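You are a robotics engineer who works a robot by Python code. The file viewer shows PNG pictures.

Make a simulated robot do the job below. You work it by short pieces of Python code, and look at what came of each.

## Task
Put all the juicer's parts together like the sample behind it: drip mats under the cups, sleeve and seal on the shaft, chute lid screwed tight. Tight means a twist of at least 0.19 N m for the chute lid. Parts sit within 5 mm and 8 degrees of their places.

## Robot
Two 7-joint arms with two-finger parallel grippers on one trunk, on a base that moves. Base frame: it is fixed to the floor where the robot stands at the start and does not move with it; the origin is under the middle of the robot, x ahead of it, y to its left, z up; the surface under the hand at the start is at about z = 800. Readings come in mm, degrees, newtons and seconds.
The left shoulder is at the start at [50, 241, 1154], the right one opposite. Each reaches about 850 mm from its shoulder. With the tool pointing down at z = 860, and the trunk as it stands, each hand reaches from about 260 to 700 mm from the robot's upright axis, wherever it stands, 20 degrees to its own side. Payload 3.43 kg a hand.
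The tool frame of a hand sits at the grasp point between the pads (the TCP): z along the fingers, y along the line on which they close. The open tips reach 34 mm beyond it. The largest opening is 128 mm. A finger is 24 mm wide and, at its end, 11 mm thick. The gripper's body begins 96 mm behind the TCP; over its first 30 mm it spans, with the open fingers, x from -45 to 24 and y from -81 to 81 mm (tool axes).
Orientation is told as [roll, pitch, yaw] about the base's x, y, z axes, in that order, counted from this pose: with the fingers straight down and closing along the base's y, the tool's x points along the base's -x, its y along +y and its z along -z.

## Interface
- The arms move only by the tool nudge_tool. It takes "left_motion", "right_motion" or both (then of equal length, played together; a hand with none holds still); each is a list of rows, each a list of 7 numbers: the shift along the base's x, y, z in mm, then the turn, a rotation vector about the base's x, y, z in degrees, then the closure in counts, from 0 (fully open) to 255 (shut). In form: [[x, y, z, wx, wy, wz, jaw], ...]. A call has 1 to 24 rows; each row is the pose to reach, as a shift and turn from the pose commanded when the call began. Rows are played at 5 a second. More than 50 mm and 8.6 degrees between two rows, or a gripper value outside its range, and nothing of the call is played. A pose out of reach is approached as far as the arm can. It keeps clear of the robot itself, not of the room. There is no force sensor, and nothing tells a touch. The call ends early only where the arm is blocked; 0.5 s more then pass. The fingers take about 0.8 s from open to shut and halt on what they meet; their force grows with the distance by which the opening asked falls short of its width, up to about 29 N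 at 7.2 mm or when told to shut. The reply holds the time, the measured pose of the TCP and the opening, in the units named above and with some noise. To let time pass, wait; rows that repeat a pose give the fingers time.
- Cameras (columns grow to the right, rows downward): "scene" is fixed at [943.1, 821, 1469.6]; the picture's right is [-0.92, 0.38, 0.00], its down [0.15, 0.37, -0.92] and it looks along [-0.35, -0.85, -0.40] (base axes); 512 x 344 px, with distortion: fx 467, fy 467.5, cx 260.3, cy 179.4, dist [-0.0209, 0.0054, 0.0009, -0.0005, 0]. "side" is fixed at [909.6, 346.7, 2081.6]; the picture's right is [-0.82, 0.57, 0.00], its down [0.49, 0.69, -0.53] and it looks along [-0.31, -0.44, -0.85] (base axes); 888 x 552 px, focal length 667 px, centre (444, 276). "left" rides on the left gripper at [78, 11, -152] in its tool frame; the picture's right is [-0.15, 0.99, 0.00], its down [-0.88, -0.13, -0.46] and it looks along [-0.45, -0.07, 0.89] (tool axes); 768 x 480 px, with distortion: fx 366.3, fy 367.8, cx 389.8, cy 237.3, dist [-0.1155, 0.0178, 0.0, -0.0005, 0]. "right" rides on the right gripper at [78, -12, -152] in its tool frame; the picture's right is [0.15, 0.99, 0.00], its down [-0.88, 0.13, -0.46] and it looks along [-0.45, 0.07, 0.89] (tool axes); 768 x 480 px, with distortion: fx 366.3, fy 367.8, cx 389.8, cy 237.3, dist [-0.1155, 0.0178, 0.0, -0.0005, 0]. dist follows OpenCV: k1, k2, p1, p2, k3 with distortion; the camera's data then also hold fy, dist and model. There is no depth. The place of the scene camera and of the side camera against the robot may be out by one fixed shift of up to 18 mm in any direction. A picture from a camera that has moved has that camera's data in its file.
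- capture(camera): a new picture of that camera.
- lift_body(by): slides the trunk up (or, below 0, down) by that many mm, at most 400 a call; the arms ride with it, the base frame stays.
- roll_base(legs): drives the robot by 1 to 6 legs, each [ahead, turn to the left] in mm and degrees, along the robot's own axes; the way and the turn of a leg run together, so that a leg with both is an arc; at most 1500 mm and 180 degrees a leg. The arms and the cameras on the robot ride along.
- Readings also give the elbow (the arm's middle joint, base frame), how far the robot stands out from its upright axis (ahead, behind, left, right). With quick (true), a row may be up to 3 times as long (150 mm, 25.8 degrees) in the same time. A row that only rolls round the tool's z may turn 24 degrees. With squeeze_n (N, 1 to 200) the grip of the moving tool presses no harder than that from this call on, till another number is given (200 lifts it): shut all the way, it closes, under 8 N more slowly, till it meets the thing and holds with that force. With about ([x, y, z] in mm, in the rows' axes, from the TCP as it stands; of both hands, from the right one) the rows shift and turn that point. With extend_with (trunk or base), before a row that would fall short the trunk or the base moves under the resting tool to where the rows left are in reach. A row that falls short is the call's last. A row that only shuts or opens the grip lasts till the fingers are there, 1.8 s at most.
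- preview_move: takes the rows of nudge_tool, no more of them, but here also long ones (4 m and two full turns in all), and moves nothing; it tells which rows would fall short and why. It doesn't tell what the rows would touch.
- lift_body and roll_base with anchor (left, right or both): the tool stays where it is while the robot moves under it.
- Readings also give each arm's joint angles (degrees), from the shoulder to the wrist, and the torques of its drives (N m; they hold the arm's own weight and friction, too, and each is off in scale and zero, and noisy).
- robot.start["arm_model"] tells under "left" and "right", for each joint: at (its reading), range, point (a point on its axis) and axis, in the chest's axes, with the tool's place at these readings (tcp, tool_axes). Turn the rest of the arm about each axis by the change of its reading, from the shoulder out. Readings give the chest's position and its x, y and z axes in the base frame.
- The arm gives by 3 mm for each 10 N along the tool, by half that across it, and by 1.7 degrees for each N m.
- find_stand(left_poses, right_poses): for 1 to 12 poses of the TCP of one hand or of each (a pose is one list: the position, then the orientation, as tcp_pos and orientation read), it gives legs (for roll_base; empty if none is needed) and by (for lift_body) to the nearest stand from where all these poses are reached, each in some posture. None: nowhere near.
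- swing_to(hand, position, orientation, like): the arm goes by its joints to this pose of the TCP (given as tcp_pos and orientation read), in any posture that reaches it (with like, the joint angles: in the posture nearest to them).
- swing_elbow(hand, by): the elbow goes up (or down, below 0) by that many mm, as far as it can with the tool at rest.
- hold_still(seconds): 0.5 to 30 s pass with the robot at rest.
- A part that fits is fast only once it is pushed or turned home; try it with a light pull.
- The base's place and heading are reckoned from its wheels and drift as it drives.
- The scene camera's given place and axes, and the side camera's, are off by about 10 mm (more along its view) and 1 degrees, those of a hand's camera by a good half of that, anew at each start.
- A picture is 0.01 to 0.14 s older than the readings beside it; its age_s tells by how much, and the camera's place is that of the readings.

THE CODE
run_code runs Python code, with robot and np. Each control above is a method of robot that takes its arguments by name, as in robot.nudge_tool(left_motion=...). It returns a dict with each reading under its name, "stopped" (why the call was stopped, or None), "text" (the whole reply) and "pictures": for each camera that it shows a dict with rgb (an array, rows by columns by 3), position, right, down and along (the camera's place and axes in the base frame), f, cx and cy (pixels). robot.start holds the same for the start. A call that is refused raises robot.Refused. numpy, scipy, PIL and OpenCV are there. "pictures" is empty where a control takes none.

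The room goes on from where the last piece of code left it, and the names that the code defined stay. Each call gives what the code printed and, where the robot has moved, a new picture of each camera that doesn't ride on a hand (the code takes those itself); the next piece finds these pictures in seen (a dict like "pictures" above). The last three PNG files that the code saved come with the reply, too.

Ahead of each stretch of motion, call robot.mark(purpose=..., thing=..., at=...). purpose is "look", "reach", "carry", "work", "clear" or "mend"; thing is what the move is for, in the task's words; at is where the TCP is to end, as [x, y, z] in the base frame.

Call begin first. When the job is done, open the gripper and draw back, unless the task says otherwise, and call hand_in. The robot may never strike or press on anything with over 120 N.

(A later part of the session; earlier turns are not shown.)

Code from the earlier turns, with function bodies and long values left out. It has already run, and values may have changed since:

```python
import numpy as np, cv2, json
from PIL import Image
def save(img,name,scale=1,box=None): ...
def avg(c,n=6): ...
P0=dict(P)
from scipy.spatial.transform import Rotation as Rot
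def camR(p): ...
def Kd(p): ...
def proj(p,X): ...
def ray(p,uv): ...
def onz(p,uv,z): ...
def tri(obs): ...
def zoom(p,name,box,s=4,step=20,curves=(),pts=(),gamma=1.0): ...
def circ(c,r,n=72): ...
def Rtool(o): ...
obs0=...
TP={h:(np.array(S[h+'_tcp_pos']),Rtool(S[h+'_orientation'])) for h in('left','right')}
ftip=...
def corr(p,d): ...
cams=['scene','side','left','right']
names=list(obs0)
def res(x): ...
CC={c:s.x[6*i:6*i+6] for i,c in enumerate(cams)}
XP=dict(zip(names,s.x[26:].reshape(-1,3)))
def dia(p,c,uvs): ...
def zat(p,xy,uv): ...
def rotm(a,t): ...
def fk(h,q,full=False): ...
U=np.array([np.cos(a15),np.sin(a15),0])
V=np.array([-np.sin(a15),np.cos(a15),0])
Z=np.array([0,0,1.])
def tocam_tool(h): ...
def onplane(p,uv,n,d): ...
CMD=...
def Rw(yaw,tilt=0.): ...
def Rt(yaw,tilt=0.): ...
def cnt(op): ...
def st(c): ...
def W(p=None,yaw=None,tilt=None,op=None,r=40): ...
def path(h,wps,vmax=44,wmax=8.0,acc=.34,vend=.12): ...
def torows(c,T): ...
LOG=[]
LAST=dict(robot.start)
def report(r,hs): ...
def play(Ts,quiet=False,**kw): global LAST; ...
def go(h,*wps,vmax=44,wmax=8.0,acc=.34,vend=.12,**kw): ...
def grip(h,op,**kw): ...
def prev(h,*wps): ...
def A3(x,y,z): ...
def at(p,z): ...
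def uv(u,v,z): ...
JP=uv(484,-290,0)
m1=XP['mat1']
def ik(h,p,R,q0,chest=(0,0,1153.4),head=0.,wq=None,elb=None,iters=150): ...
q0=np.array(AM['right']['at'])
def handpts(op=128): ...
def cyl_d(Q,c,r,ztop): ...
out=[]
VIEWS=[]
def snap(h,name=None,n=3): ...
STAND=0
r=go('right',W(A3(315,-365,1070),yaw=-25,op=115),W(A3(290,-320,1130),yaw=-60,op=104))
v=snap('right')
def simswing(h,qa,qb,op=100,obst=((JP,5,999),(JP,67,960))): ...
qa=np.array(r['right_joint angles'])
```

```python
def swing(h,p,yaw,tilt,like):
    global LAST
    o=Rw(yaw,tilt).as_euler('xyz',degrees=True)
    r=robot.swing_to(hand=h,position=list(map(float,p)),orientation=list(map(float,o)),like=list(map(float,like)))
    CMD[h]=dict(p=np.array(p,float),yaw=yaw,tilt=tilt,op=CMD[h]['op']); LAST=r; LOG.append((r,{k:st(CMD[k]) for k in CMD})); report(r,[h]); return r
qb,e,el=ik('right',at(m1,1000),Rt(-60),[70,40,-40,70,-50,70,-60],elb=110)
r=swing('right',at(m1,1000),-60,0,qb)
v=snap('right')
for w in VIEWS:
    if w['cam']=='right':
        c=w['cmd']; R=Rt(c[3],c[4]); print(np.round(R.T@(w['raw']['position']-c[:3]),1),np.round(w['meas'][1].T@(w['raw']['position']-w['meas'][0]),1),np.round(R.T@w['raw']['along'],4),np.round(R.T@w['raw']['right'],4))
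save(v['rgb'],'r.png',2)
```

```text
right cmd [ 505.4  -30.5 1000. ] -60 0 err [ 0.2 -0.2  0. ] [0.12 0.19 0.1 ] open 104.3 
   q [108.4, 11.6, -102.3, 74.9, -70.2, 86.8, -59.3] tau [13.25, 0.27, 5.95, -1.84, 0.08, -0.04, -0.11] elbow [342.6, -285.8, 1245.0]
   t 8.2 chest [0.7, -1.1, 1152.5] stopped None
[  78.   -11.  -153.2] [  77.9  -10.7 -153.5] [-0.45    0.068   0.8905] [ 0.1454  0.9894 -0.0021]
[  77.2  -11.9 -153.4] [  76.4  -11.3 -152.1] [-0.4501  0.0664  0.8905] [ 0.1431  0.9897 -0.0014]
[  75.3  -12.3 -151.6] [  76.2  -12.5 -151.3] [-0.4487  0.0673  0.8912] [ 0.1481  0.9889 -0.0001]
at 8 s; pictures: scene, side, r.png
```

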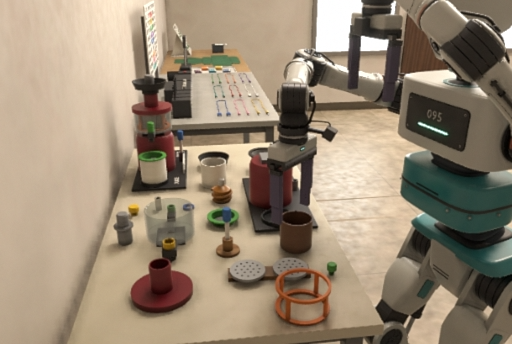

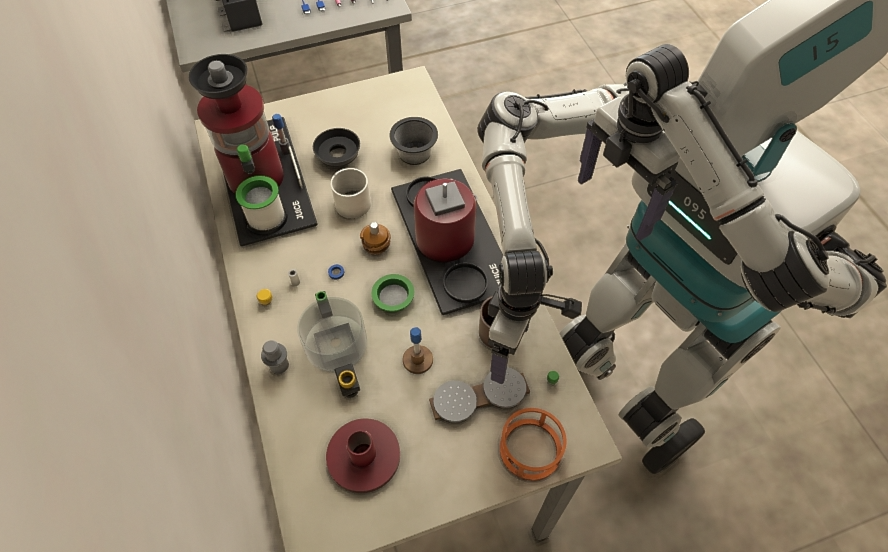

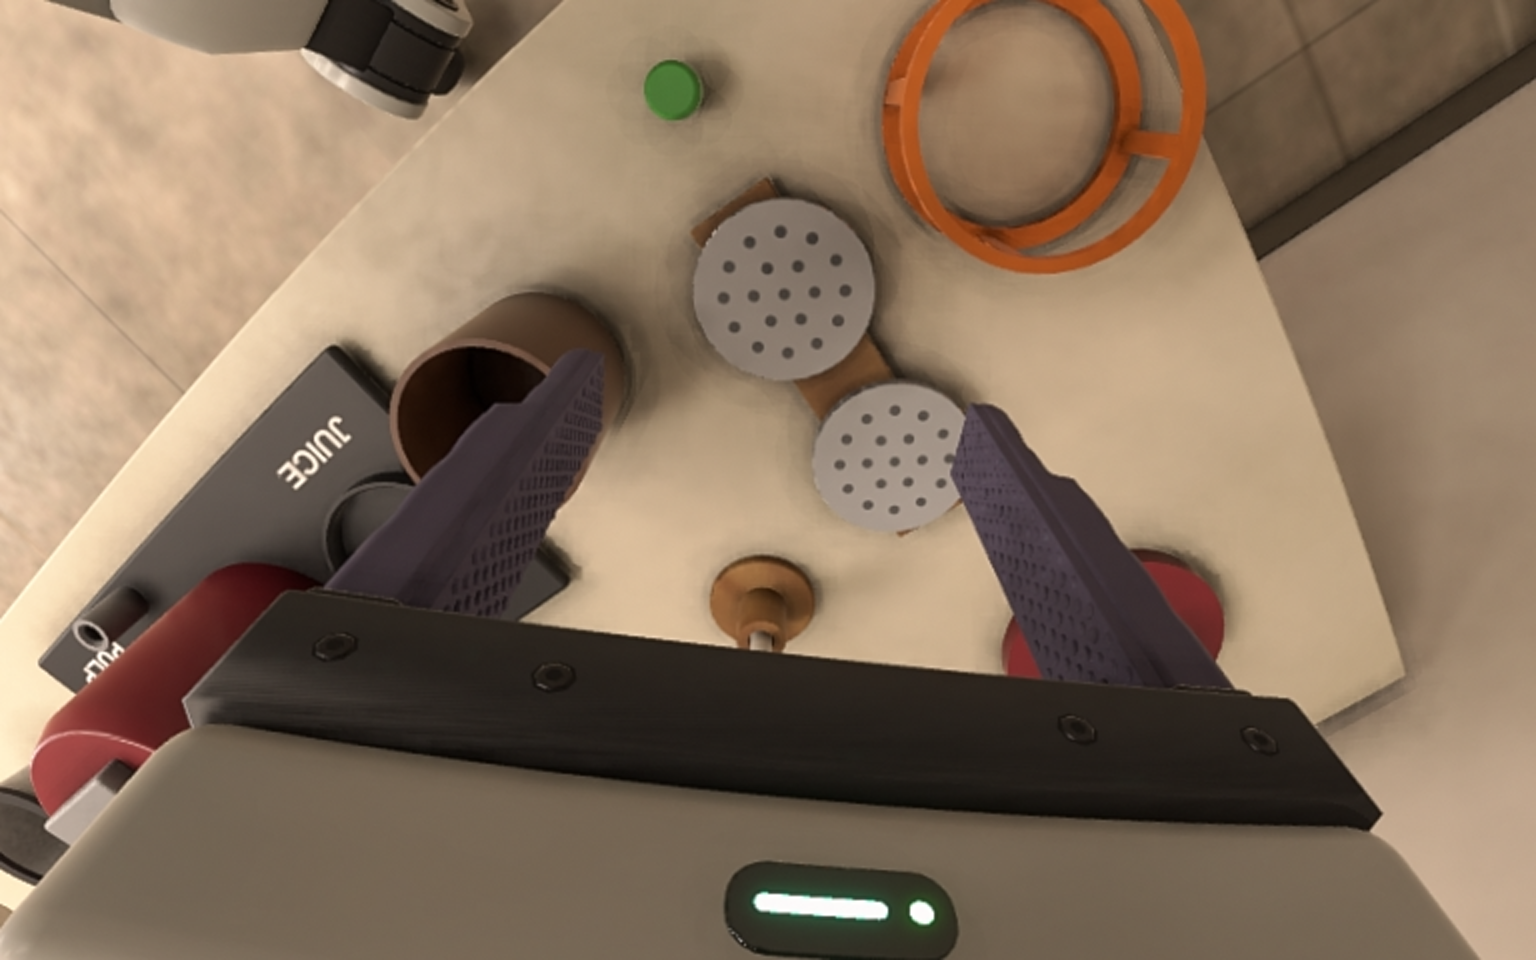

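```python
import scipy.sparse as sp
from scipy.ndimage import map_coordinates, gaussian_filter
G={}; GP={}; OBS=[]; FIX=set()
VN=lambda n:[v for v in VIEWS if v['name']==n][0]
def nomcam(h):
    s=1 if h=='left' else -1
    ps=[];Rs=[]
    for v in VIEWS:
        if v['cam']==h: ps.append(v['meas'][1].T@(v['raw']['position']-v['meas'][0])); Rs.append(camR(v['raw'])@v['meas'][1])
    u,_,vt=np.linalg.svd(np.mean(Rs,0)); return np.array([77.6,11.5*s,-152.3]),u@vt
NOM={h:nomcam(h) for h in CMD}
def toolpose(v):
    if 'tp' not in v:
        c=v['cmd']; Rc=Rt(c[3],c[4]); Rp=camR(v['raw']).T@NOM[v['cam']][1]; pp=v['raw']['position']-Rp@NOM[v['cam']][0]
        ws=np.array([.3,.45,.25]) if np.linalg.norm(c[:3]-v['meas'][0])<2.2 else np.array([0,.65,.35])
        v['tp']=(ws@np.array([c[:3],v['meas'][0],pp]),Rot.from_matrix([Rc,v['meas'][1],Rp]).mean(ws+1e-9).as_matrix())
    return v['tp']
def gk(pre,n): return [f'{pre}.{i}' for i in range(n)]
def gv(pre,n): return np.array([G[k] for k in gk(pre,n)])
def gset(pre,val,sig=None,mean=None):
    for i,x in enumerate(val):
        G[f'{pre}.{i}']=float(x)
        if sig is not None: GP[f'{pre}.{i}']=(float(x) if mean is None else mean,np.broadcast_to(sig,len(val))[i])
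for c in cams: gset('cam_'+c,CC[c],[12,12,15,1,1,1] if c in('scene','side') else [4,4,8,.5,.5,.5],0.)
gset('stand0',[0,0,0]); FIX|=set(gk('stand0',3))
def rv(d):
    t=np.linalg.norm(d); return np.eye(3) if t<1e-12 else rotm(d/t,np.radians(t))
def handeye(h):
    p,R=NOM[h]; d=gv('cam_'+h,6); return p+R.T@d[:3],rv(d[3:])@R
PIV=A3(400,-400,0)
def standT(k):
    s=gv(f'stand{k}',3); Rs=rv(A3(0,0,s[2])); return Rs,PIV-Rs@PIV+A3(s[0],s[1],0)
def vtool(v):
    if 'dv_'+v['name']+'.0' not in G: gset('dv_'+v['name'],np.zeros(6),[.6,.6,.6,.1,.1,.1])
    t,R=toolpose(v); d=gv('dv_'+v['name'],6); Rs,ts=standT(v['stand']); return Rs@(t+d[:3])+ts,Rs@rv(d[3:])@R
def vpose(v,tool=False):
    if v['cam'] in CMD:
        p,Rc=handeye(v['cam'])
        if tool: return p,Rc
        t,R=vtool(v); return t+R@p,Rc@R.T
    if 'R0' not in v: v['R0']=camR(P0[v['cam']])
    d=gv('cam_'+v['cam'],6); return P0[v['cam']]['position']+v['R0'].T@d[:3],rv(d[3:])@v['R0']
def cam(v,tool=False):
    if isinstance(v,str): v=VN(v)
    q=dict(v['raw']); q['position'],R=vpose(v,tool); q['right'],q['down'],q['along']=R; return q
def undist(v,uv):
    K,d=Kd(v['raw']); n=cv2.undistortPointsIter(np.array(uv,float).reshape(-1,1,2),K,d,None,None,(3,50,1e-9)).reshape(-1,2); return np.c_[n,np.ones(len(n))]
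def addpt(v,name,uv,sig=.6,zkey=None,init=None):
    if isinstance(v,str): v=VN(v)
    keys=gk(name,3)
    if zkey: keys[2]=zkey
    if init is not None:
        for k,x in zip(keys,init): G.setdefault(k,float(x))
    OBS[:]=[o for o in OBS if not(o['v'] is v and o['name']==name)]
    OBS.append(dict(v=v,name=name,kind='pt',keys=keys,uv=np.array(uv,float),n=undist(v,uv),sig=sig))
def ores(o,pose):
    t,R=pose; x=[G[k] for k in o['keys']]; f=o['v']['raw']['f']
    if o['kind']=='pt':
        c=R@(np.array(x)-t); return (c[:2]/c[2]-o['n'][0,:2])*f/o['sig']
    if o['kind']=='tip':
        c=R@(np.array([o['sx']*x[0],o['y'],x[1]])-t); return (c[:2]/c[2]-o['n'][0,:2])*f/o['sig']
    d=o['n']@R; Q=t+d*((x[2]-t[2])/d[:,2])[:,None]
    if o['kind']=='circ': return (np.hypot(Q[:,0]-x[0],Q[:,1]-x[1])-x[3])*o['sc']/o['sig']
    if o['kind']=='line':
        a=np.radians(x[3]+o['ang']); return ((Q[:,0]-x[0])*np.cos(a)+(Q[:,1]-x[1])*np.sin(a)-x[4])*o['sc']/o['sig']
def vkeys(v):
    ks=gk('cam_'+v['cam'],6)
    if v['cam'] in CMD: vtool(v); ks=ks+gk('dv_'+v['name'],6)+gk(f"stand{v['stand']}",3)
    return ks
def solve(iters=6,only=None,show=True):
    global COV
    obs=OBS if only is None else [o for o in OBS if set(o['keys']+vkeys(o['v']))&set(only)]
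    ks=sorted({k for o in obs for k in o['keys']+vkeys(o['v'])}-FIX)
    if only is not None: ks=[k for k in ks if k in only]
    ix={k:i for i,k in enumerate(ks)}
    for it in range(iters):
        H=np.zeros((len(ks),)*2); g=np.zeros(len(ks)); cache={}
        for o in obs:
            v=o['v']; tl=o['kind']=='tip'; key=(v['name'],tl)
            if key not in cache:
                ps={None:vpose(v,tl)}
                for k in vkeys(v):
                    if k in ix: G[k]+=1e-3; ps[k]=vpose(v,tl); G[k]-=1e-3
                cache[key]=ps
            ps=cache[key]; r=ores(o,ps[None]); o['r']=r*o['sig']; J=[];I=[]
            for k in ps:
                if k: J.append((ores(o,ps[k])-r)/1e-3); I.append(ix[k])
            for k in dict.fromkeys(o['keys']):
                if k in ix: G[k]+=1e-3; J.append((ores(o,ps[None])-r)/1e-3); G[k]-=1e-3; I.append(ix[k])
            if not I: continue
            J=np.array(J); w=1/(1+(o['r']/(o.get('c',1.0)*(3 if it==0 else 1)))**2)
            H[np.ix_(I,I)]+=(J*w)@J.T; g[I]+=(J*w)@r
        for k in ks:
            m,s=GP.get(k,(G[k],30.)); H[ix[k],ix[k]]+=1/s**2; g[ix[k]]+=(G[k]-m)/s**2
        d=-np.linalg.solve(H,g)
        for k in ks: G[k]+=d[ix[k]]
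        if np.abs(d).max()<.01 and it>0: break
    COV=dict(zip(ks,np.sqrt(np.diag(np.linalg.inv(H)))))
    if show:
        for c in cams: print(c,np.round(gv('cam_'+c,6),2),end=' ')
        print(); print('bad:',[(o['v']['name'],o['name'],round(float(np.median(np.abs(o['r']))),1)) for o in obs if np.median(np.abs(o['r']))>.8])
def pr(*pres):
    for p in pres: print(p,{k[len(p):]:(round(G[k],1),round(COV.get(k,-1),1)) for k in G if k.startswith(p+'.')})
BODY={'right':np.array([(0,480),(0,400),(88,360),(92,345),(140,290),(650,347),(695,405),(768,470),(768,480)]),'left':np.array([(30,480),(30,465),(88,402),(708,346),(768,410),(768,480)])}
def gmask(v):
    m=np.zeros(v['rgb'].shape[:2],np.uint8)
    if v['cam'] in CMD:
        cv2.fillPoly(m,[BODY[v['cam']].astype(np.int32)],1); c=cam(v,True)
        for sy in(-1,1):
            for (z0,z1,t,w) in((35,-8,11,12),(-8,-50,17,13),(-50,-96,19,15)):
                Q=np.array([[sx*w,sy*(v['op']/2+tt),z] for sx in(-1,1) for tt in(0,t) for z in(z0,z1)])
                cv2.fillConvexPoly(m,cv2.convexHull(np.round(proj(c,Q)).astype(np.int32)),1)
        m=cv2.dilate(m,np.ones((7,7),np.uint8))
    return m
def edgefind(v,Pm,Pn,w,pol=0,thr=4,masks=(),chan=None):
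    c=cam(v); a=proj(c,Pm); b=proj(c,Pm+Pn*.1); tg=proj(c,Pm+np.cross(Z,Pn)*.1)-a; tg/=np.linalg.norm(tg,axis=1)[:,None]
    n=np.c_[tg[:,1],-tg[:,0]]; sc=((b-a)*n).sum(1)/.1; n*=np.sign(sc)[:,None]; sc=np.abs(sc)
    if 'sm' not in v: v['sm']=gaussian_filter(np.sqrt(v['rgb'].astype(np.float32)/255)*200,(.6,.6,0)); v['mask']=gmask(v)
    ts=np.arange(-w-.5,w+.51,.25); S=a[:,None]+n[:,None]*ts[None,:,None]
    I=np.mean([np.stack([map_coordinates(v['sm'][...,k],[S[...,1]+o*tg[:,1:2],S[...,0]+o*tg[:,0:1]],order=1,mode='nearest') for k in range(3)],-1) for o in(-1,0,1)],0)
    D=(I[:,4:]-I[:,:-4]); tt=ts[2:-2]
    if chan is not None: E=D@np.array(chan,float)/np.linalg.norm(chan)*(pol or 1); E=E if pol else np.abs(E)
    else: E=np.linalg.norm(D,axis=2)/1.7 if pol==0 else pol*D.mean(2)
    out=[]; H,Wd=v['rgb'].shape[:2]
    dep=(Pm-c['position'])@c['along']; rr=np.linalg.norm(Pm-c['position'],axis=1)
    for i in range(len(a)):
        if dep[i]<.6*rr[i] or not(3<a[i,0]<Wd-4 and 3<a[i,1]<H-4) or v['mask'][int(a[i,1]),int(a[i,0])]: continue
        if any(occ(c['position'],Pm[i],*m) for m in masks): continue
        e=E[i]; pk=[j for j in range(1,len(e)-1) if e[j]>=e[j-1] and e[j]>e[j+1] and e[j]>thr]
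        if not pk: continue
        j=max(pk,key=lambda j:e[j]*np.exp(-.5*(tt[j]/(w*.7))**2))
        k0,k1=max(j-3,0),min(j+4,len(e)); ww=np.maximum(e[k0:k1]-.6*e[j],0); t=(ww*tt[k0:k1]).sum()/ww.sum()
        out.append(np.r_[a[i]+n[i]*t,sc[i]])
    return np.array(out).reshape(-1,3)
def occ(o,p,c,r,z0,z1):
    Q=p+(o-p)*np.linspace(.005,1,200)[:,None]; return bool(((np.hypot(Q[:,0]-c[0],Q[:,1]-c[1])<r)&(Q[:,2]>z0)&(Q[:,2]<z1)).any())
CIR={}
def defc(name,part,z,r,xy=None,zkey=None,rkey=None):
    keys=[part+'.x',part+'.y',zkey or f'{part}.z_{name}',rkey or f'{part}.r_{name}']
    if xy is not None: G[keys[0]],G[keys[1]]=float(xy[0]),float(xy[1])
    if z is not None: G[keys[2]]=float(z)
    if r is not None: G[keys[3]]=float(r)
    CIR[part+':'+name]=keys
def cpts(cn,n=72):
    x=[G[k] for k in CIR[cn]]; return circ(x[:3],x[3],n)
def addc(v,cn,w=3,pol=0,side=None,half=90,thr=4,masks=(),chan=None,n=60):
    if isinstance(v,str): v=VN(v)
    x=[G[k] for k in CIR[cn]]; a=np.linspace(0,2*np.pi,n,endpoint=False); N=np.c_[np.cos(a),np.sin(a),0*a]
    if side:
        d=vpose(v)[0][:2]-x[:2]; d/=np.linalg.norm(d); N=N[(N[:,:2]@d)*(1 if side=='near' else -1)>np.cos(np.radians(half))]
    e=edgefind(v,np.array(x[:3])+N*x[3],N,w,pol,thr,masks,chan)
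    OBS[:]=[o for o in OBS if not(o['v'] is v and o['name']==cn)]
    if len(e)>=4: OBS.append(dict(v=v,name=cn,kind='circ',keys=CIR[cn],uv=e[:,:2],n=undist(v,e[:,:2]),sc=e[:,2],sig=.3*np.sqrt(max(len(e),6)/4),c=.6))
    return len(e)
def showfit(v,cns,name,s=None,pad=15,gamma=1.0,extra=(),size=900):
    if isinstance(v,str): v=VN(v)
    c=cam(v); cs=[proj(c,cpts(k)) for k in cns]+[proj(c,e) for e in extra]; A=np.vstack(cs)
    H,Wd=v['rgb'].shape[:2]; box=(max(A[:,0].min()-pad,0),max(A[:,1].min()-pad,0),min(A[:,0].max()+pad,Wd),min(A[:,1].max()+pad,H))
    s=s or min(size/(box[2]-box[0]),size/(box[3]-box[1]),10)
    pts=[p for o in OBS if o['v'] is v and o['name'] in cns for p in o['uv']]
    return zoom(v['rgb'],name,box,s,0,curves=cs,pts=pts,gamma=gamma)
def mosaic(ims,name,cols=3):
    h=max(i.shape[0] for i in ims); w=max(i.shape[1] for i in ims); rows=-(-len(ims)//cols); M=np.zeros((rows*h,min(cols,len(ims))*w,3),np.uint8)
    for k,i in enumerate(ims): M[k//cols*h:k//cols*h+i.shape[0],k%cols*w:k%cols*w+i.shape[1]]=i
    Image.fromarray(M).save(name)
# seed with the first points
G['plate.z']=810.4; G['mats.z']=817.1; G['sq.z']=960.2
for n in names:
    zk='plate.z' if n[:3] in('pl_','sp_') else 'mats.z' if n[:3]=='mat' else 'sq.z' if n[:3]=='sq_' else None
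    if n=='tab': continue
    for c,u_ in obs0[n].items(): addpt(c+'0','P'+n,u_,.8 if n[:3]!='mat' else .4,zk,XP[n])
G['tip.w']=11.3; G['tip.z']=34.; GP['tip.w']=(11.7,.7); GP['tip.z']=(34,.5)
def addtip(v,sx,sy,uv):
    if isinstance(v,str): v=VN(v)
    OBS.append(dict(v=v,name='tip',kind='tip',keys=['tip.w','tip.z'],sx=sx,y=sy*v['op']/2,uv=np.array(uv),n=undist(v,uv),sig=.8))
for h in ftip:
    for (sx,sy),u_ in ftip[h]: addtip(h+'0',sx,sy,u_)
print([v['name'] for v in VIEWS]); solve()
zoom(VN('right4'),'a.png',(270,50,560,340),5)
zoom(VN('right4'),'b.png',(520,0,768,300),5)
zoom(VN('right5'),'c.png',(0,0,520,420),3)
```

```text
['scene0', 'side0', 'left0', 'right0', 'right4', 'right5']
scene [ 3.43  7.48 -3.31 -0.27 -0.3  -0.41] side [-2.35  3.51 13.64 -0.29  0.25  0.31] left [-0.59 -5.73 10.71  0.08 -0.1   0.73] right [-0.91  2.51 -8.12 -0.01  0.   -0.11] 
bad: []
at 8 s; pictures: a.png, b.png, c.png
```

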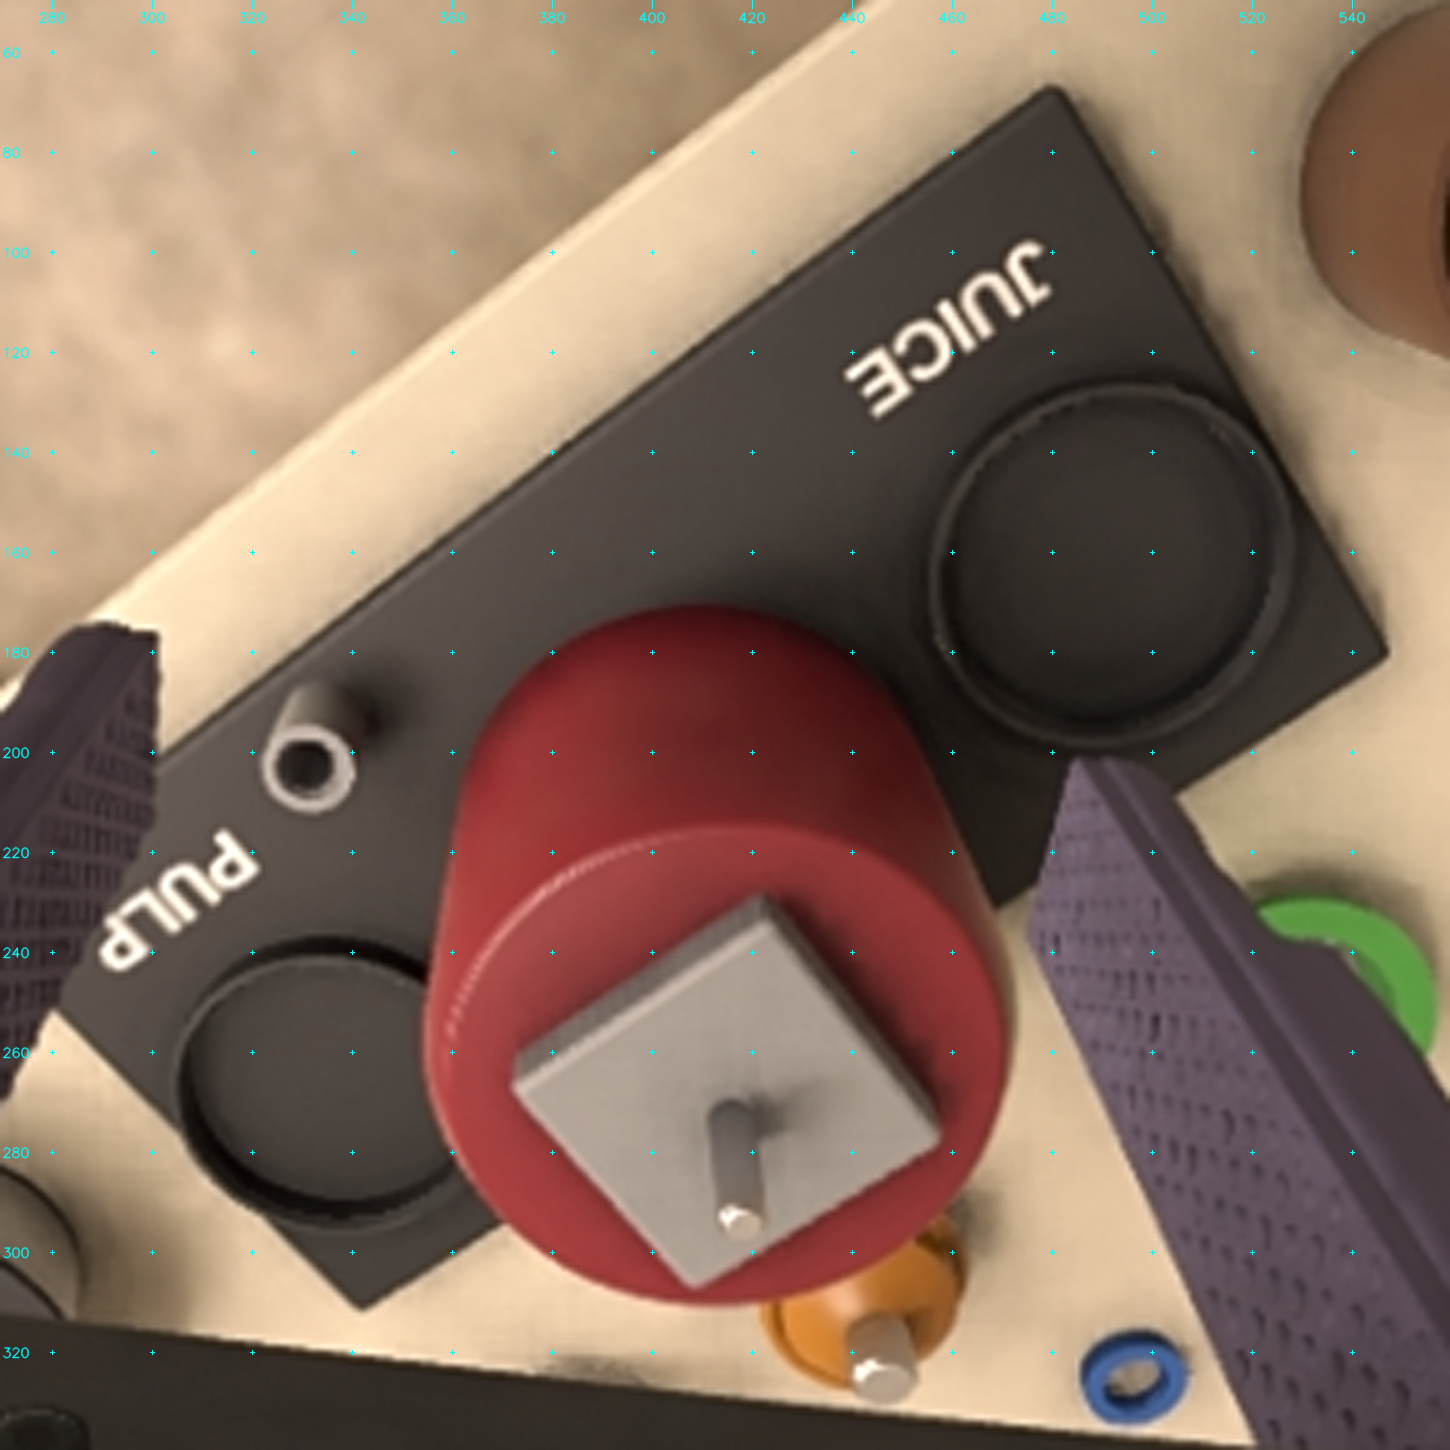

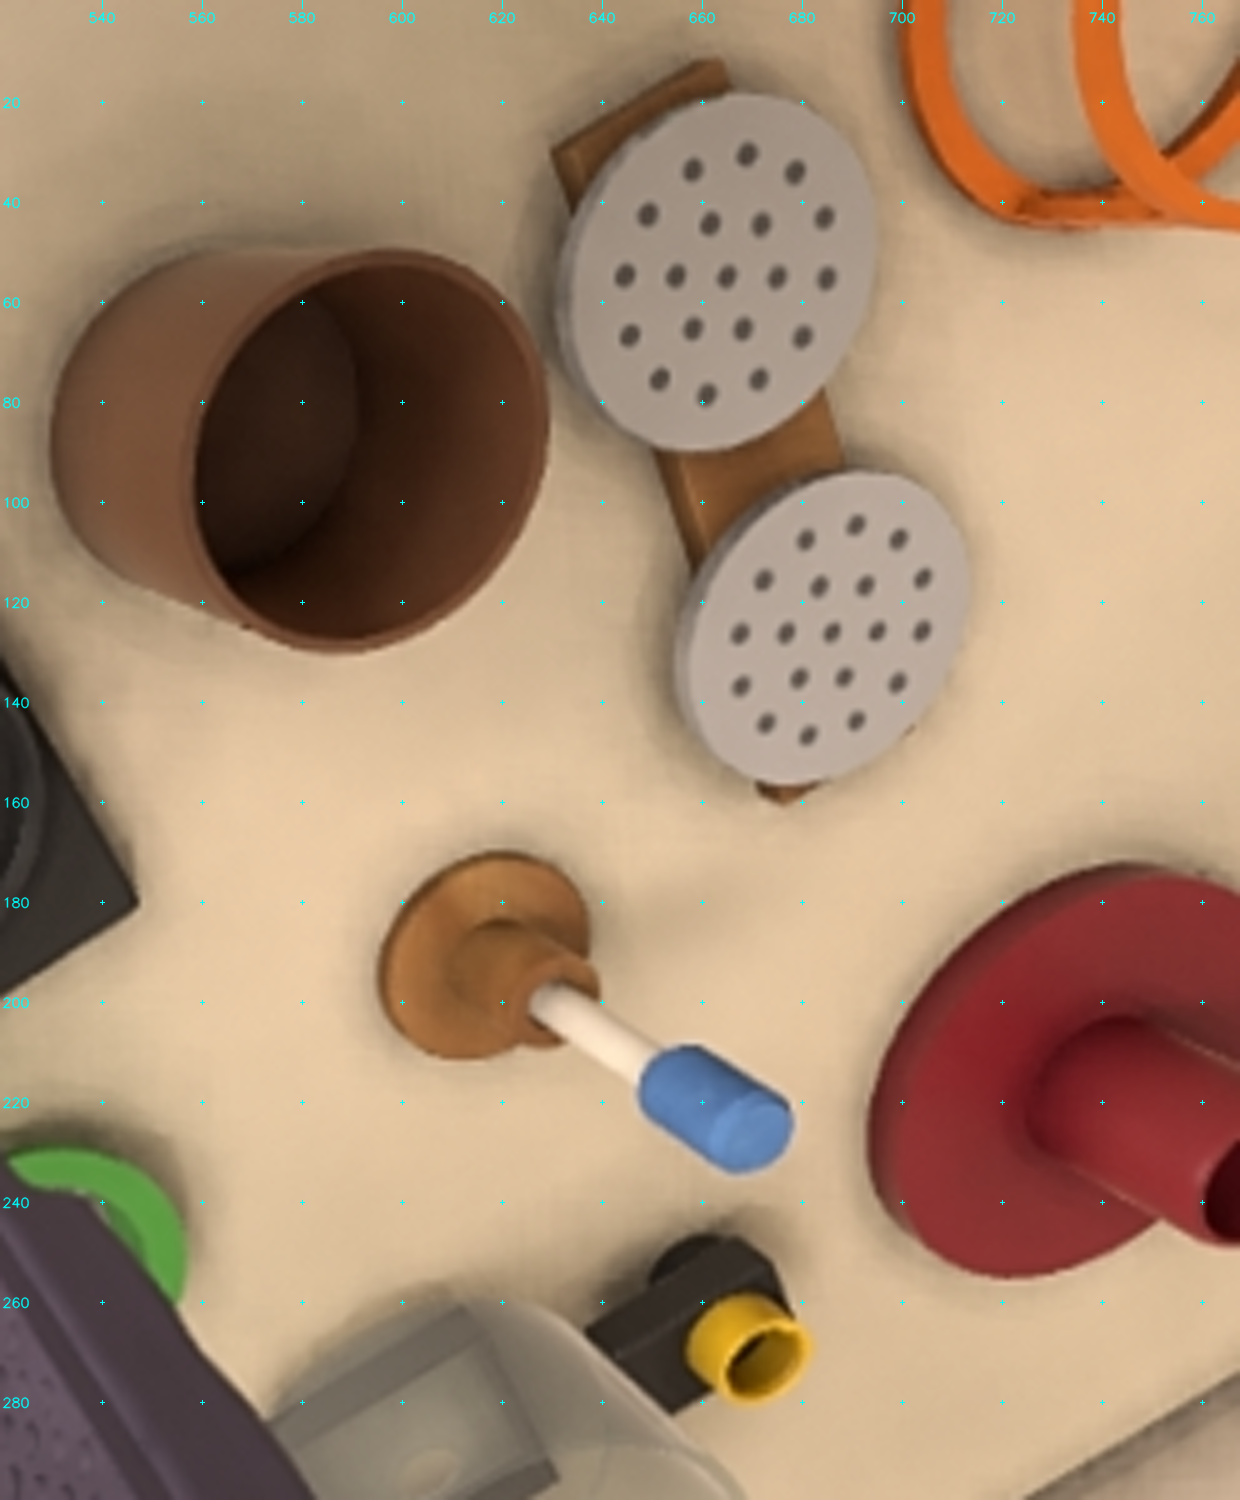

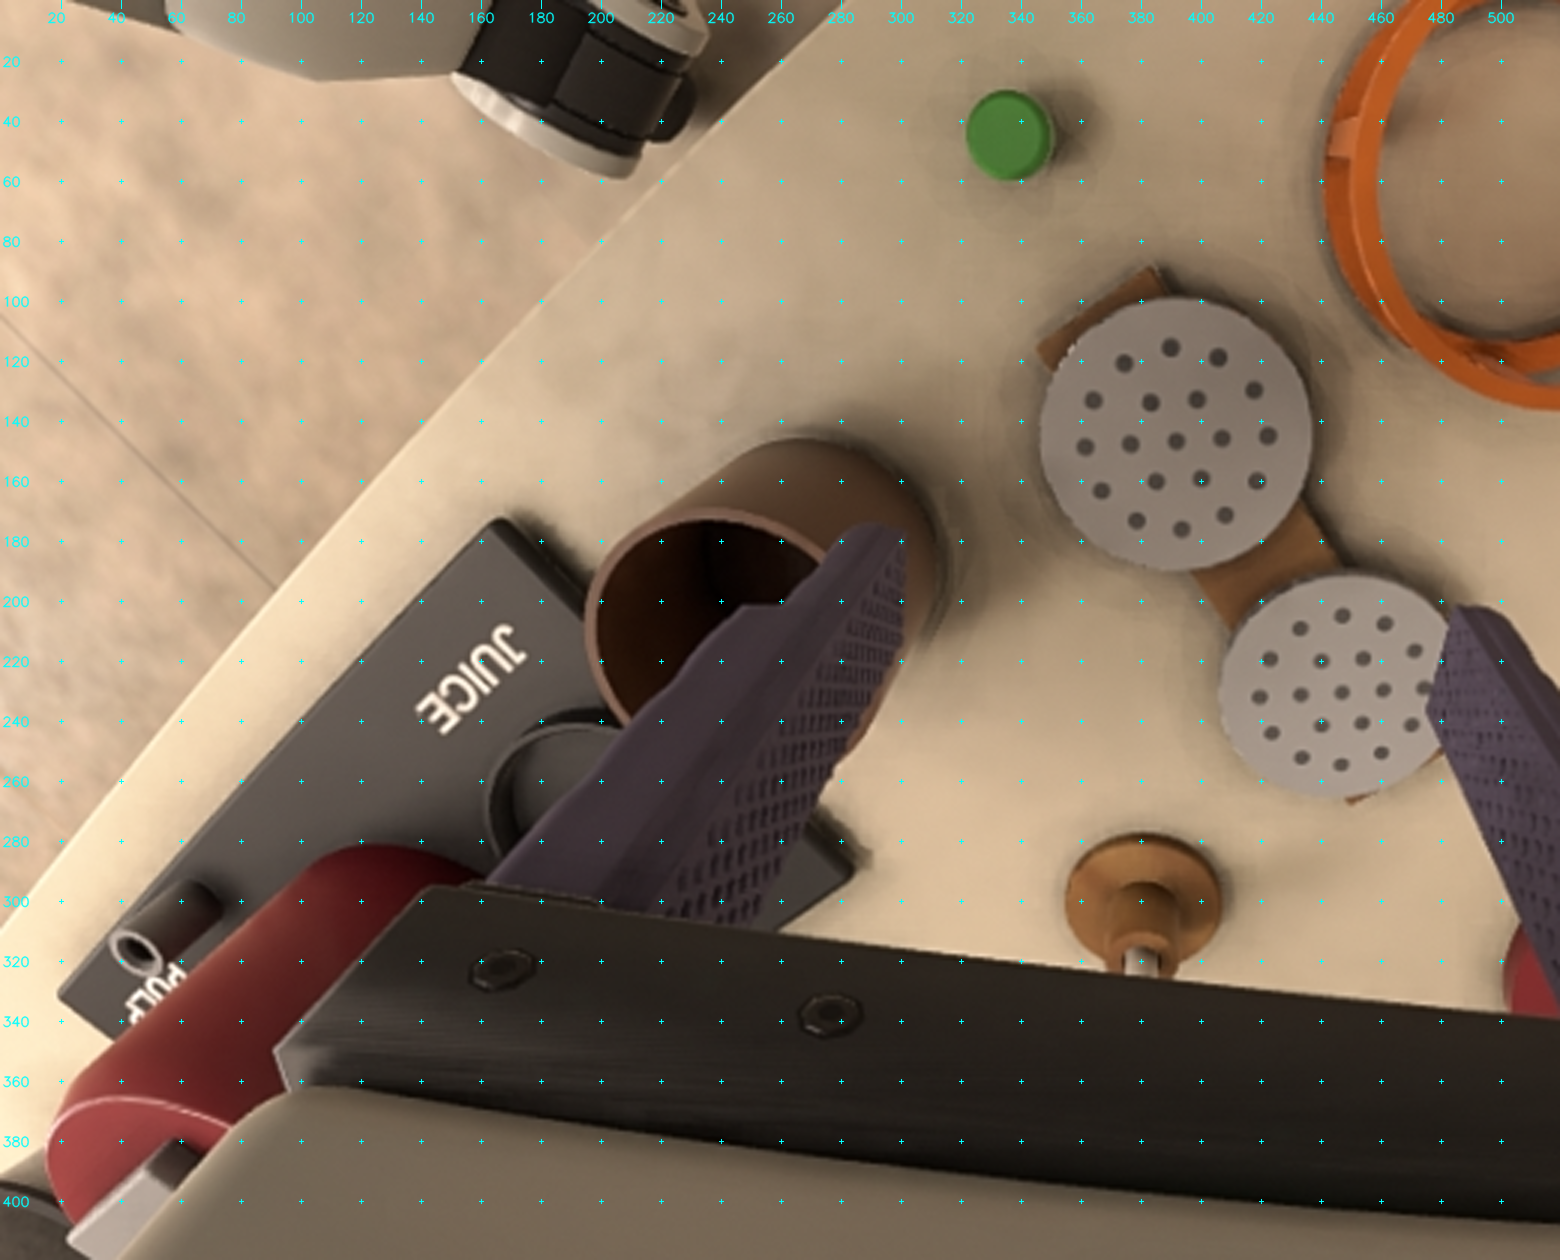

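```python
def zk_(n): return 'plate.z' if n[:3] in('pl_','sp_') else 'mats.z' if n[:3]=='mat' else 'sq.z' if n[:3]=='sq_' else None
for vn,d in {'right4':dict(pl_NL=(480.3,66.3),pl_FL=(547.7,180),pl_FR=(342,311.7),sq_NL=(422,233),sq_NR=(371.7,266.5),sq_FL=(458,277.3),sq_FR=(408.3,307.5),holder=(331.3,203.3),auger=(446.5,324.7),shaft=(417.6,294),mat1=(665,54.8),mat2=(686,126),brush=(670,226.5),bcup=(592.5,88),ysock=(672.5,272)),
             'right5':dict(pl_NL=(166.3,172),pl_FL=(284.3,290.3),pl_NR=(18.5,331),holder=(45,316.7),mat1=(391.8,146.6),mat2=(447,230.3),gplug=(335.3,44))}.items():
    for n,u_ in d.items(): addpt(vn,'P'+n,u_,.8 if n[:3]!='mat' else .4,zk_(n))
for sx,sy,u_ in[(1,-1,(301.3,176)),(-1,-1,(300.7,212.5)),(1,1,(484,201)),(-1,1,(475,236))]: addtip('right4',sx,sy,u_)
solve()
def blob(v,uv,rad,sgn=-1):
    g=v['rgb'].astype(float).mean(2); c=np.array(uv,float)
    for it in range(4):
        x0,y0=np.round(c).astype(int); R=int(np.ceil(rad))+1
        if x0-R<0 or y0-R<0 or x0+R>=g.shape[1] or y0+R>=g.shape[0]: return None
        yy,xx=np.mgrid[y0-R:y0+R+1,x0-R:x0+R+1]; d=np.hypot(xx-c[0],yy-c[1]); p=g[yy,xx]
        bg=np.median(p[(d>rad-1)&(d<rad+1)]); w=sgn*(p-bg)*(d<rad); 
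        if w.max()<15: return None
        w=np.maximum(w-.25*w.max(),0); c=np.array([(w*xx).sum(),(w*yy).sum()])/w.sum()
    return c
v5=VN('right5'); HOLES={}
for m in('mat1','mat2'):
    c=A3(G[f'P{m}.0'],G[f'P{m}.1'],G['mats.z']); cu=proj(cam('right4'),c)[0]
    g=VN('right4')['rgb'].astype(np.float32).mean(2); dg=gaussian_filter(g,1.2)-gaussian_filter(g,3)
    from scipy.ndimage import minimum_filter
    ys,xs=np.nonzero((dg==minimum_filter(dg,5))&(dg<-12)); Q=onz(cam('right4'),np.c_[xs,ys],c[2]); d=np.linalg.norm(Q-c,axis=1); Q=Q[(d<34)&(d>22)]
    print(m,len(Q),np.round(np.linalg.norm(Q-c,axis=1),1)); HOLES[m]=Q[np.argsort(np.arctan2(*(Q-c)[:,1::-1].T))][::2]
def addholes(v,ms=('mat1','mat2')):
    c=cam(v); mk=gmask(v); n=0
    for m in ms:
        for i,Q in enumerate(HOLES[m]):
            nm=f'H{m}_{i}'; X=A3(G.get(nm+'.0',Q[0]),G.get(nm+'.1',Q[1]),G['mats.z']); u_=proj(c,X)[0]
            if not(8<u_[0]<v['rgb'].shape[1]-8 and 8<u_[1]<v['rgb'].shape[0]-8) or mk[int(u_[1])-3:int(u_[1])+4,int(u_[0])-3:int(u_[0])+4].any(): continue
            b=blob(v,u_,max(3,5*c['f']/np.linalg.norm(X-c['position'])))
            if b is not None and np.linalg.norm(b-u_)<4: addpt(v,nm,b,.35,'mats.z',X); n+=1
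    return n
print([addholes(VN(n)) for n in('right4','right5','left0')])
def ortho(v,c,hw,hh,res=.4,z=None):
    a=np.arange(-hw,hw,res); b=np.arange(-hh,hh,res); Q=c+a[None,:,None]*(-V)+b[:,None,None]*(-U)
    u_=proj(cam(v),Q.reshape(-1,3)).reshape(len(b),len(a),2).astype(np.float32)
    return cv2.remap(v['rgb'],u_[...,0],u_[...,1],cv2.INTER_CUBIC),u_
TX={}
def deftext(name,v,uv,hw=32,hh=13):
    c=onz(cam(v),uv,G['plate.z'])[0]; TX[name]=(ortho(v,c,hw,hh)[0].astype(np.float32).mean(2),hw,hh); addpt(v,'T'+name,uv,.25,'plate.z',c)
def addtext(v,name,pad=6,minc=.8):
    T,hw,hh=TX[name]; c=A3(G[f'T{name}.0'],G[f'T{name}.1'],G['plate.z']); im,u_=ortho(v,c,hw+pad,hh+pad)
    if u_.min()<-10 or u_[...,0].max()>v['rgb'].shape[1]+10: return None
    M=cv2.matchTemplate(gaussian_filter(im.astype(np.float32).mean(2),1.5),gaussian_filter(T,1.5),cv2.TM_CCOEFF_NORMED); _,mx,_,(x,y)=cv2.minMaxLoc(M)
    if mx<minc or not(0<x<M.shape[1]-1 and 0<y<M.shape[0]-1): return (name,'no',round(mx,2))
    sub=lambda a,b,c_:.5*(a-c_)/(a-2*b+c_); dx=(x+sub(*M[y,x-1:x+2]))*.4-pad; dy=(y+sub(*M[y-1:y+2,x]))*.4-pad
    addpt(v,'T'+name,proj(cam(v),c-dx*V-dy*U)[0],.25,'plate.z'); return (name,round(mx,2),round(float(dx),1),round(float(dy),1))
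deftext('J',VN('right4'),(459,115)); deftext('P',VN('right0'),(253,77))
for n in('right0','right5','left0','side0'): print(n,addtext(VN(n),'J'))
for n in('right4','left0'): print(n,addtext(VN(n),'P',minc=.7))
solve(); pr('plate','mats','sq','tip','Pmat1','Pmat2','Pshaft','Pholder')
for v in VIEWS:
    if v['cam'] in CMD: print(v['name'],np.round(gv('dv_'+v['name'],6),2))
```

```text
scene [ 3.66  6.41 -5.23 -0.19 -0.28 -0.4 ] side [-1.86  3.47 11.79 -0.26  0.28  0.34] left [-0.81 -5.73 10.59  0.08 -0.16  0.69] right [-1.29  2.68 -8.28 -0.07 -0.05 -0.19] 
bad: [('side0', 'Ppl_FL', 0.9), ('right4', 'Psq_NL', 0.9), ('right4', 'Psq_NR', 0.8), ('right4', 'Pbcup', 1.4), ('right5', 'Ppl_NL', 2.1), ('right5', 'Ppl_FL', 0.8)]
mat1 12 [29.2 28.4 28.9 28.7 28.2 28.2 28.8 29.5 28.6 28.1 28.  29.4]
mat2 12 [28.1 29.3 29.  28.8 28.7 28.1 29.1 28.7 28.5 28.4 29.5 29.3]
[12, 11, 12]
right0 ('J', 0.99, -1.8, 0.1)
right5 ('J', 0.99, 2.3, 0.6)
left0 ('J', 0.9, 0.5, -0.9)
side0 ('J', 0.95, 1.5, 1.9)
right4 ('P', 0.97, 1.9, -0.1)
left0 ('P', 0.89, 2.5, -1.5)
scene [ 2.08  9.97 -4.26 -0.37 -0.37 -0.36] side [-1.14  6.49 13.16 -0.4   0.29  0.27] left [-0.82 -5.65 10.59  0.05 -0.15  0.63] right [-0.9   2.75 -8.46 -0.09  0.04 -0.17] 
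bad: [('right4', 'Psq_NR', 0.8), ('right4', 'Pbcup', 1.1), ('right5', 'Ppl_NL', 3.7), ('right5', 'Ppl_FL', 2.2)]
plate {'.z': (np.float64(812.2), np.float64(1.1))}
mats {'.z': (np.float64(817.6), np.float64(1.2))}
sq {'.z': (np.float64(960.4), np.float64(1.2))}
tip {'.w': (np.float64(11.2), np.float64(0.2)), '.z': (np.float64(33.9), np.float64(0.5))}
Pmat1 {'.0': (np.float64(505.6), np.float64(0.7)), '.1': (np.float64(-30.0), np.float64(0.6))}
Pmat2 {'.0': (np.float64(605.1), np.float64(0.8)), '.1': (np.float64(-62.5), np.float64(0.7))}
Pshaft {'.0': (np.float64(391.4), np.float64(1.1)), '.1': (np.float64(-405.6), np.float64(1.2)), '.2': (np.float64(1000.0), np.float64(1.9))}
Pholder {'.0': (np.float64(289.1), np.float64(0.7)), '.1': (np.float64(-441.6), np.float64(0.9)), '.2': (np.float64(848.0), np.float64(1.5))}
left0 [-0.16  0.05  0.1   0.02 -0.01 -0.03]
right0 [-0.25 -0.44  0.26 -0.02 -0.    0.05]
right4 [ 0.67  0.3  -0.37  0.07 -0.05 -0.11]
right5 [-0.27  0.07  0.05 -0.04  0.03  0.04]
at 8 s; pictures: none, as the robot has not moved
```

```python
G['text.z']=812.5
for o in OBS:
    if o['name'] in('TJ','TP'): o['keys'][2]='text.z'
    if o['name'][:4] in('Ppl_','Psp_'): o['sig']=1.3
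import inspect
def addtext(v,name,pad=6,minc=.8):
    T,hw,hh=TX[name]; c=A3(G[f'T{name}.0'],G[f'T{name}.1'],G['text.z']); im,u_=ortho(v,c,hw+pad,hh+pad)
    if u_.min()<-10 or u_[...,0].max()>v['rgb'].shape[1]+10: return None
    M=cv2.matchTemplate(gaussian_filter(im.astype(np.float32).mean(2),1.5),gaussian_filter(T,1.5),cv2.TM_CCOEFF_NORMED); _,mx,_,(x,y)=cv2.minMaxLoc(M)
    if mx<minc or not(0<x<M.shape[1]-1 and 0<y<M.shape[0]-1): return (name,'no',round(mx,2))
    sub=lambda a,b,c_:.5*(a-c_)/(a-2*b+c_); dx=(x+sub(*M[y,x-1:x+2]))*.4-pad; dy=(y+sub(*M[y-1:y+2,x]))*.4-pad
    addpt(v,'T'+name,proj(cam(v),c-dx*V-dy*U)[0],.25,'text.z'); return (name,round(mx,2),round(float(dx),1),round(float(dy),1))
def pr(*pres):
    for p in pres: print(p,' '.join(f"{k[len(p)+1:]}={G[k]:.1f}({COV.get(k,-1):.1f})" for k in G if k.startswith(p+'.')))
solve(show=False)
m1=A3(G['Pmat1.0'],G['Pmat1.1'],0)
r=go('right',W(at(m1,872),op=100))
v=snap('right'); b=blob(v,proj(cam(v),at(m1,G['mats.z']))[0],9); addpt(v,'Pmat1',b,.35,'mats.z'); print(addholes(v))
solve(); pr('plate','text','mats','Pmat1','Pmat2')
for m in('mat1','mat2'):
    defc('top',m,None,43 if m=='mat1' else None,(G[f'P{m}.0'],G[f'P{m}.1']),'mats.z','mats.r'); defc('bot',m,812,None,None,'mats.zb','mats.r')
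save(v['rgb'],'r.png',2)
mosaic([showfit(n,['mat1:top','mat1:bot','mat2:top','mat2:bot'],None,size=700) for n in('right4','scene0',v['name'],'right5')],'a.png',2)
```

```text
right cmd [505.5 -29.7 872. ] -60.0 0.0 err [ 0.5  0.7 -0.5] [-0.17 -0.1   0.1 ] open 100.3 
   q [97.0, 10.2, -109.6, 76.1, -78.7, 74.2, -57.0] tau [14.01, 0.07, 6.05, -1.01, 0.08, 0.04, -0.15] elbow [354.8, -276.1, 1185.6]
   t 9.9 chest [0.4, -1.0, 1156.1] stopped None
8
scene [ 3.95  6.38 -4.73 -0.17 -0.28 -0.33] side [-0.42  3.2  12.44 -0.24  0.32  0.36] left [-0.96 -5.43 10.57 -0.01 -0.19  0.62] right [-1.05  3.21 -8.26 -0.22 -0.   -0.18] 
bad: [('side0', 'Ppl_FL', 1.0), ('right4', 'Psq_NL', 0.8), ('right4', 'Psq_NR', 0.9), ('right4', 'Pbcup', 1.1), ('right5', 'Ppl_NL', 1.7)]
plate z=808.2(1.5)
text z=811.8(1.0)
mats z=817.2(1.1)
Pmat1 0=505.4(0.5) 1=-29.6(0.5)
Pmat2 0=605.0(0.7) 1=-62.1(0.6)
at 10 s; pictures: scene, side, r.png, a.png
```

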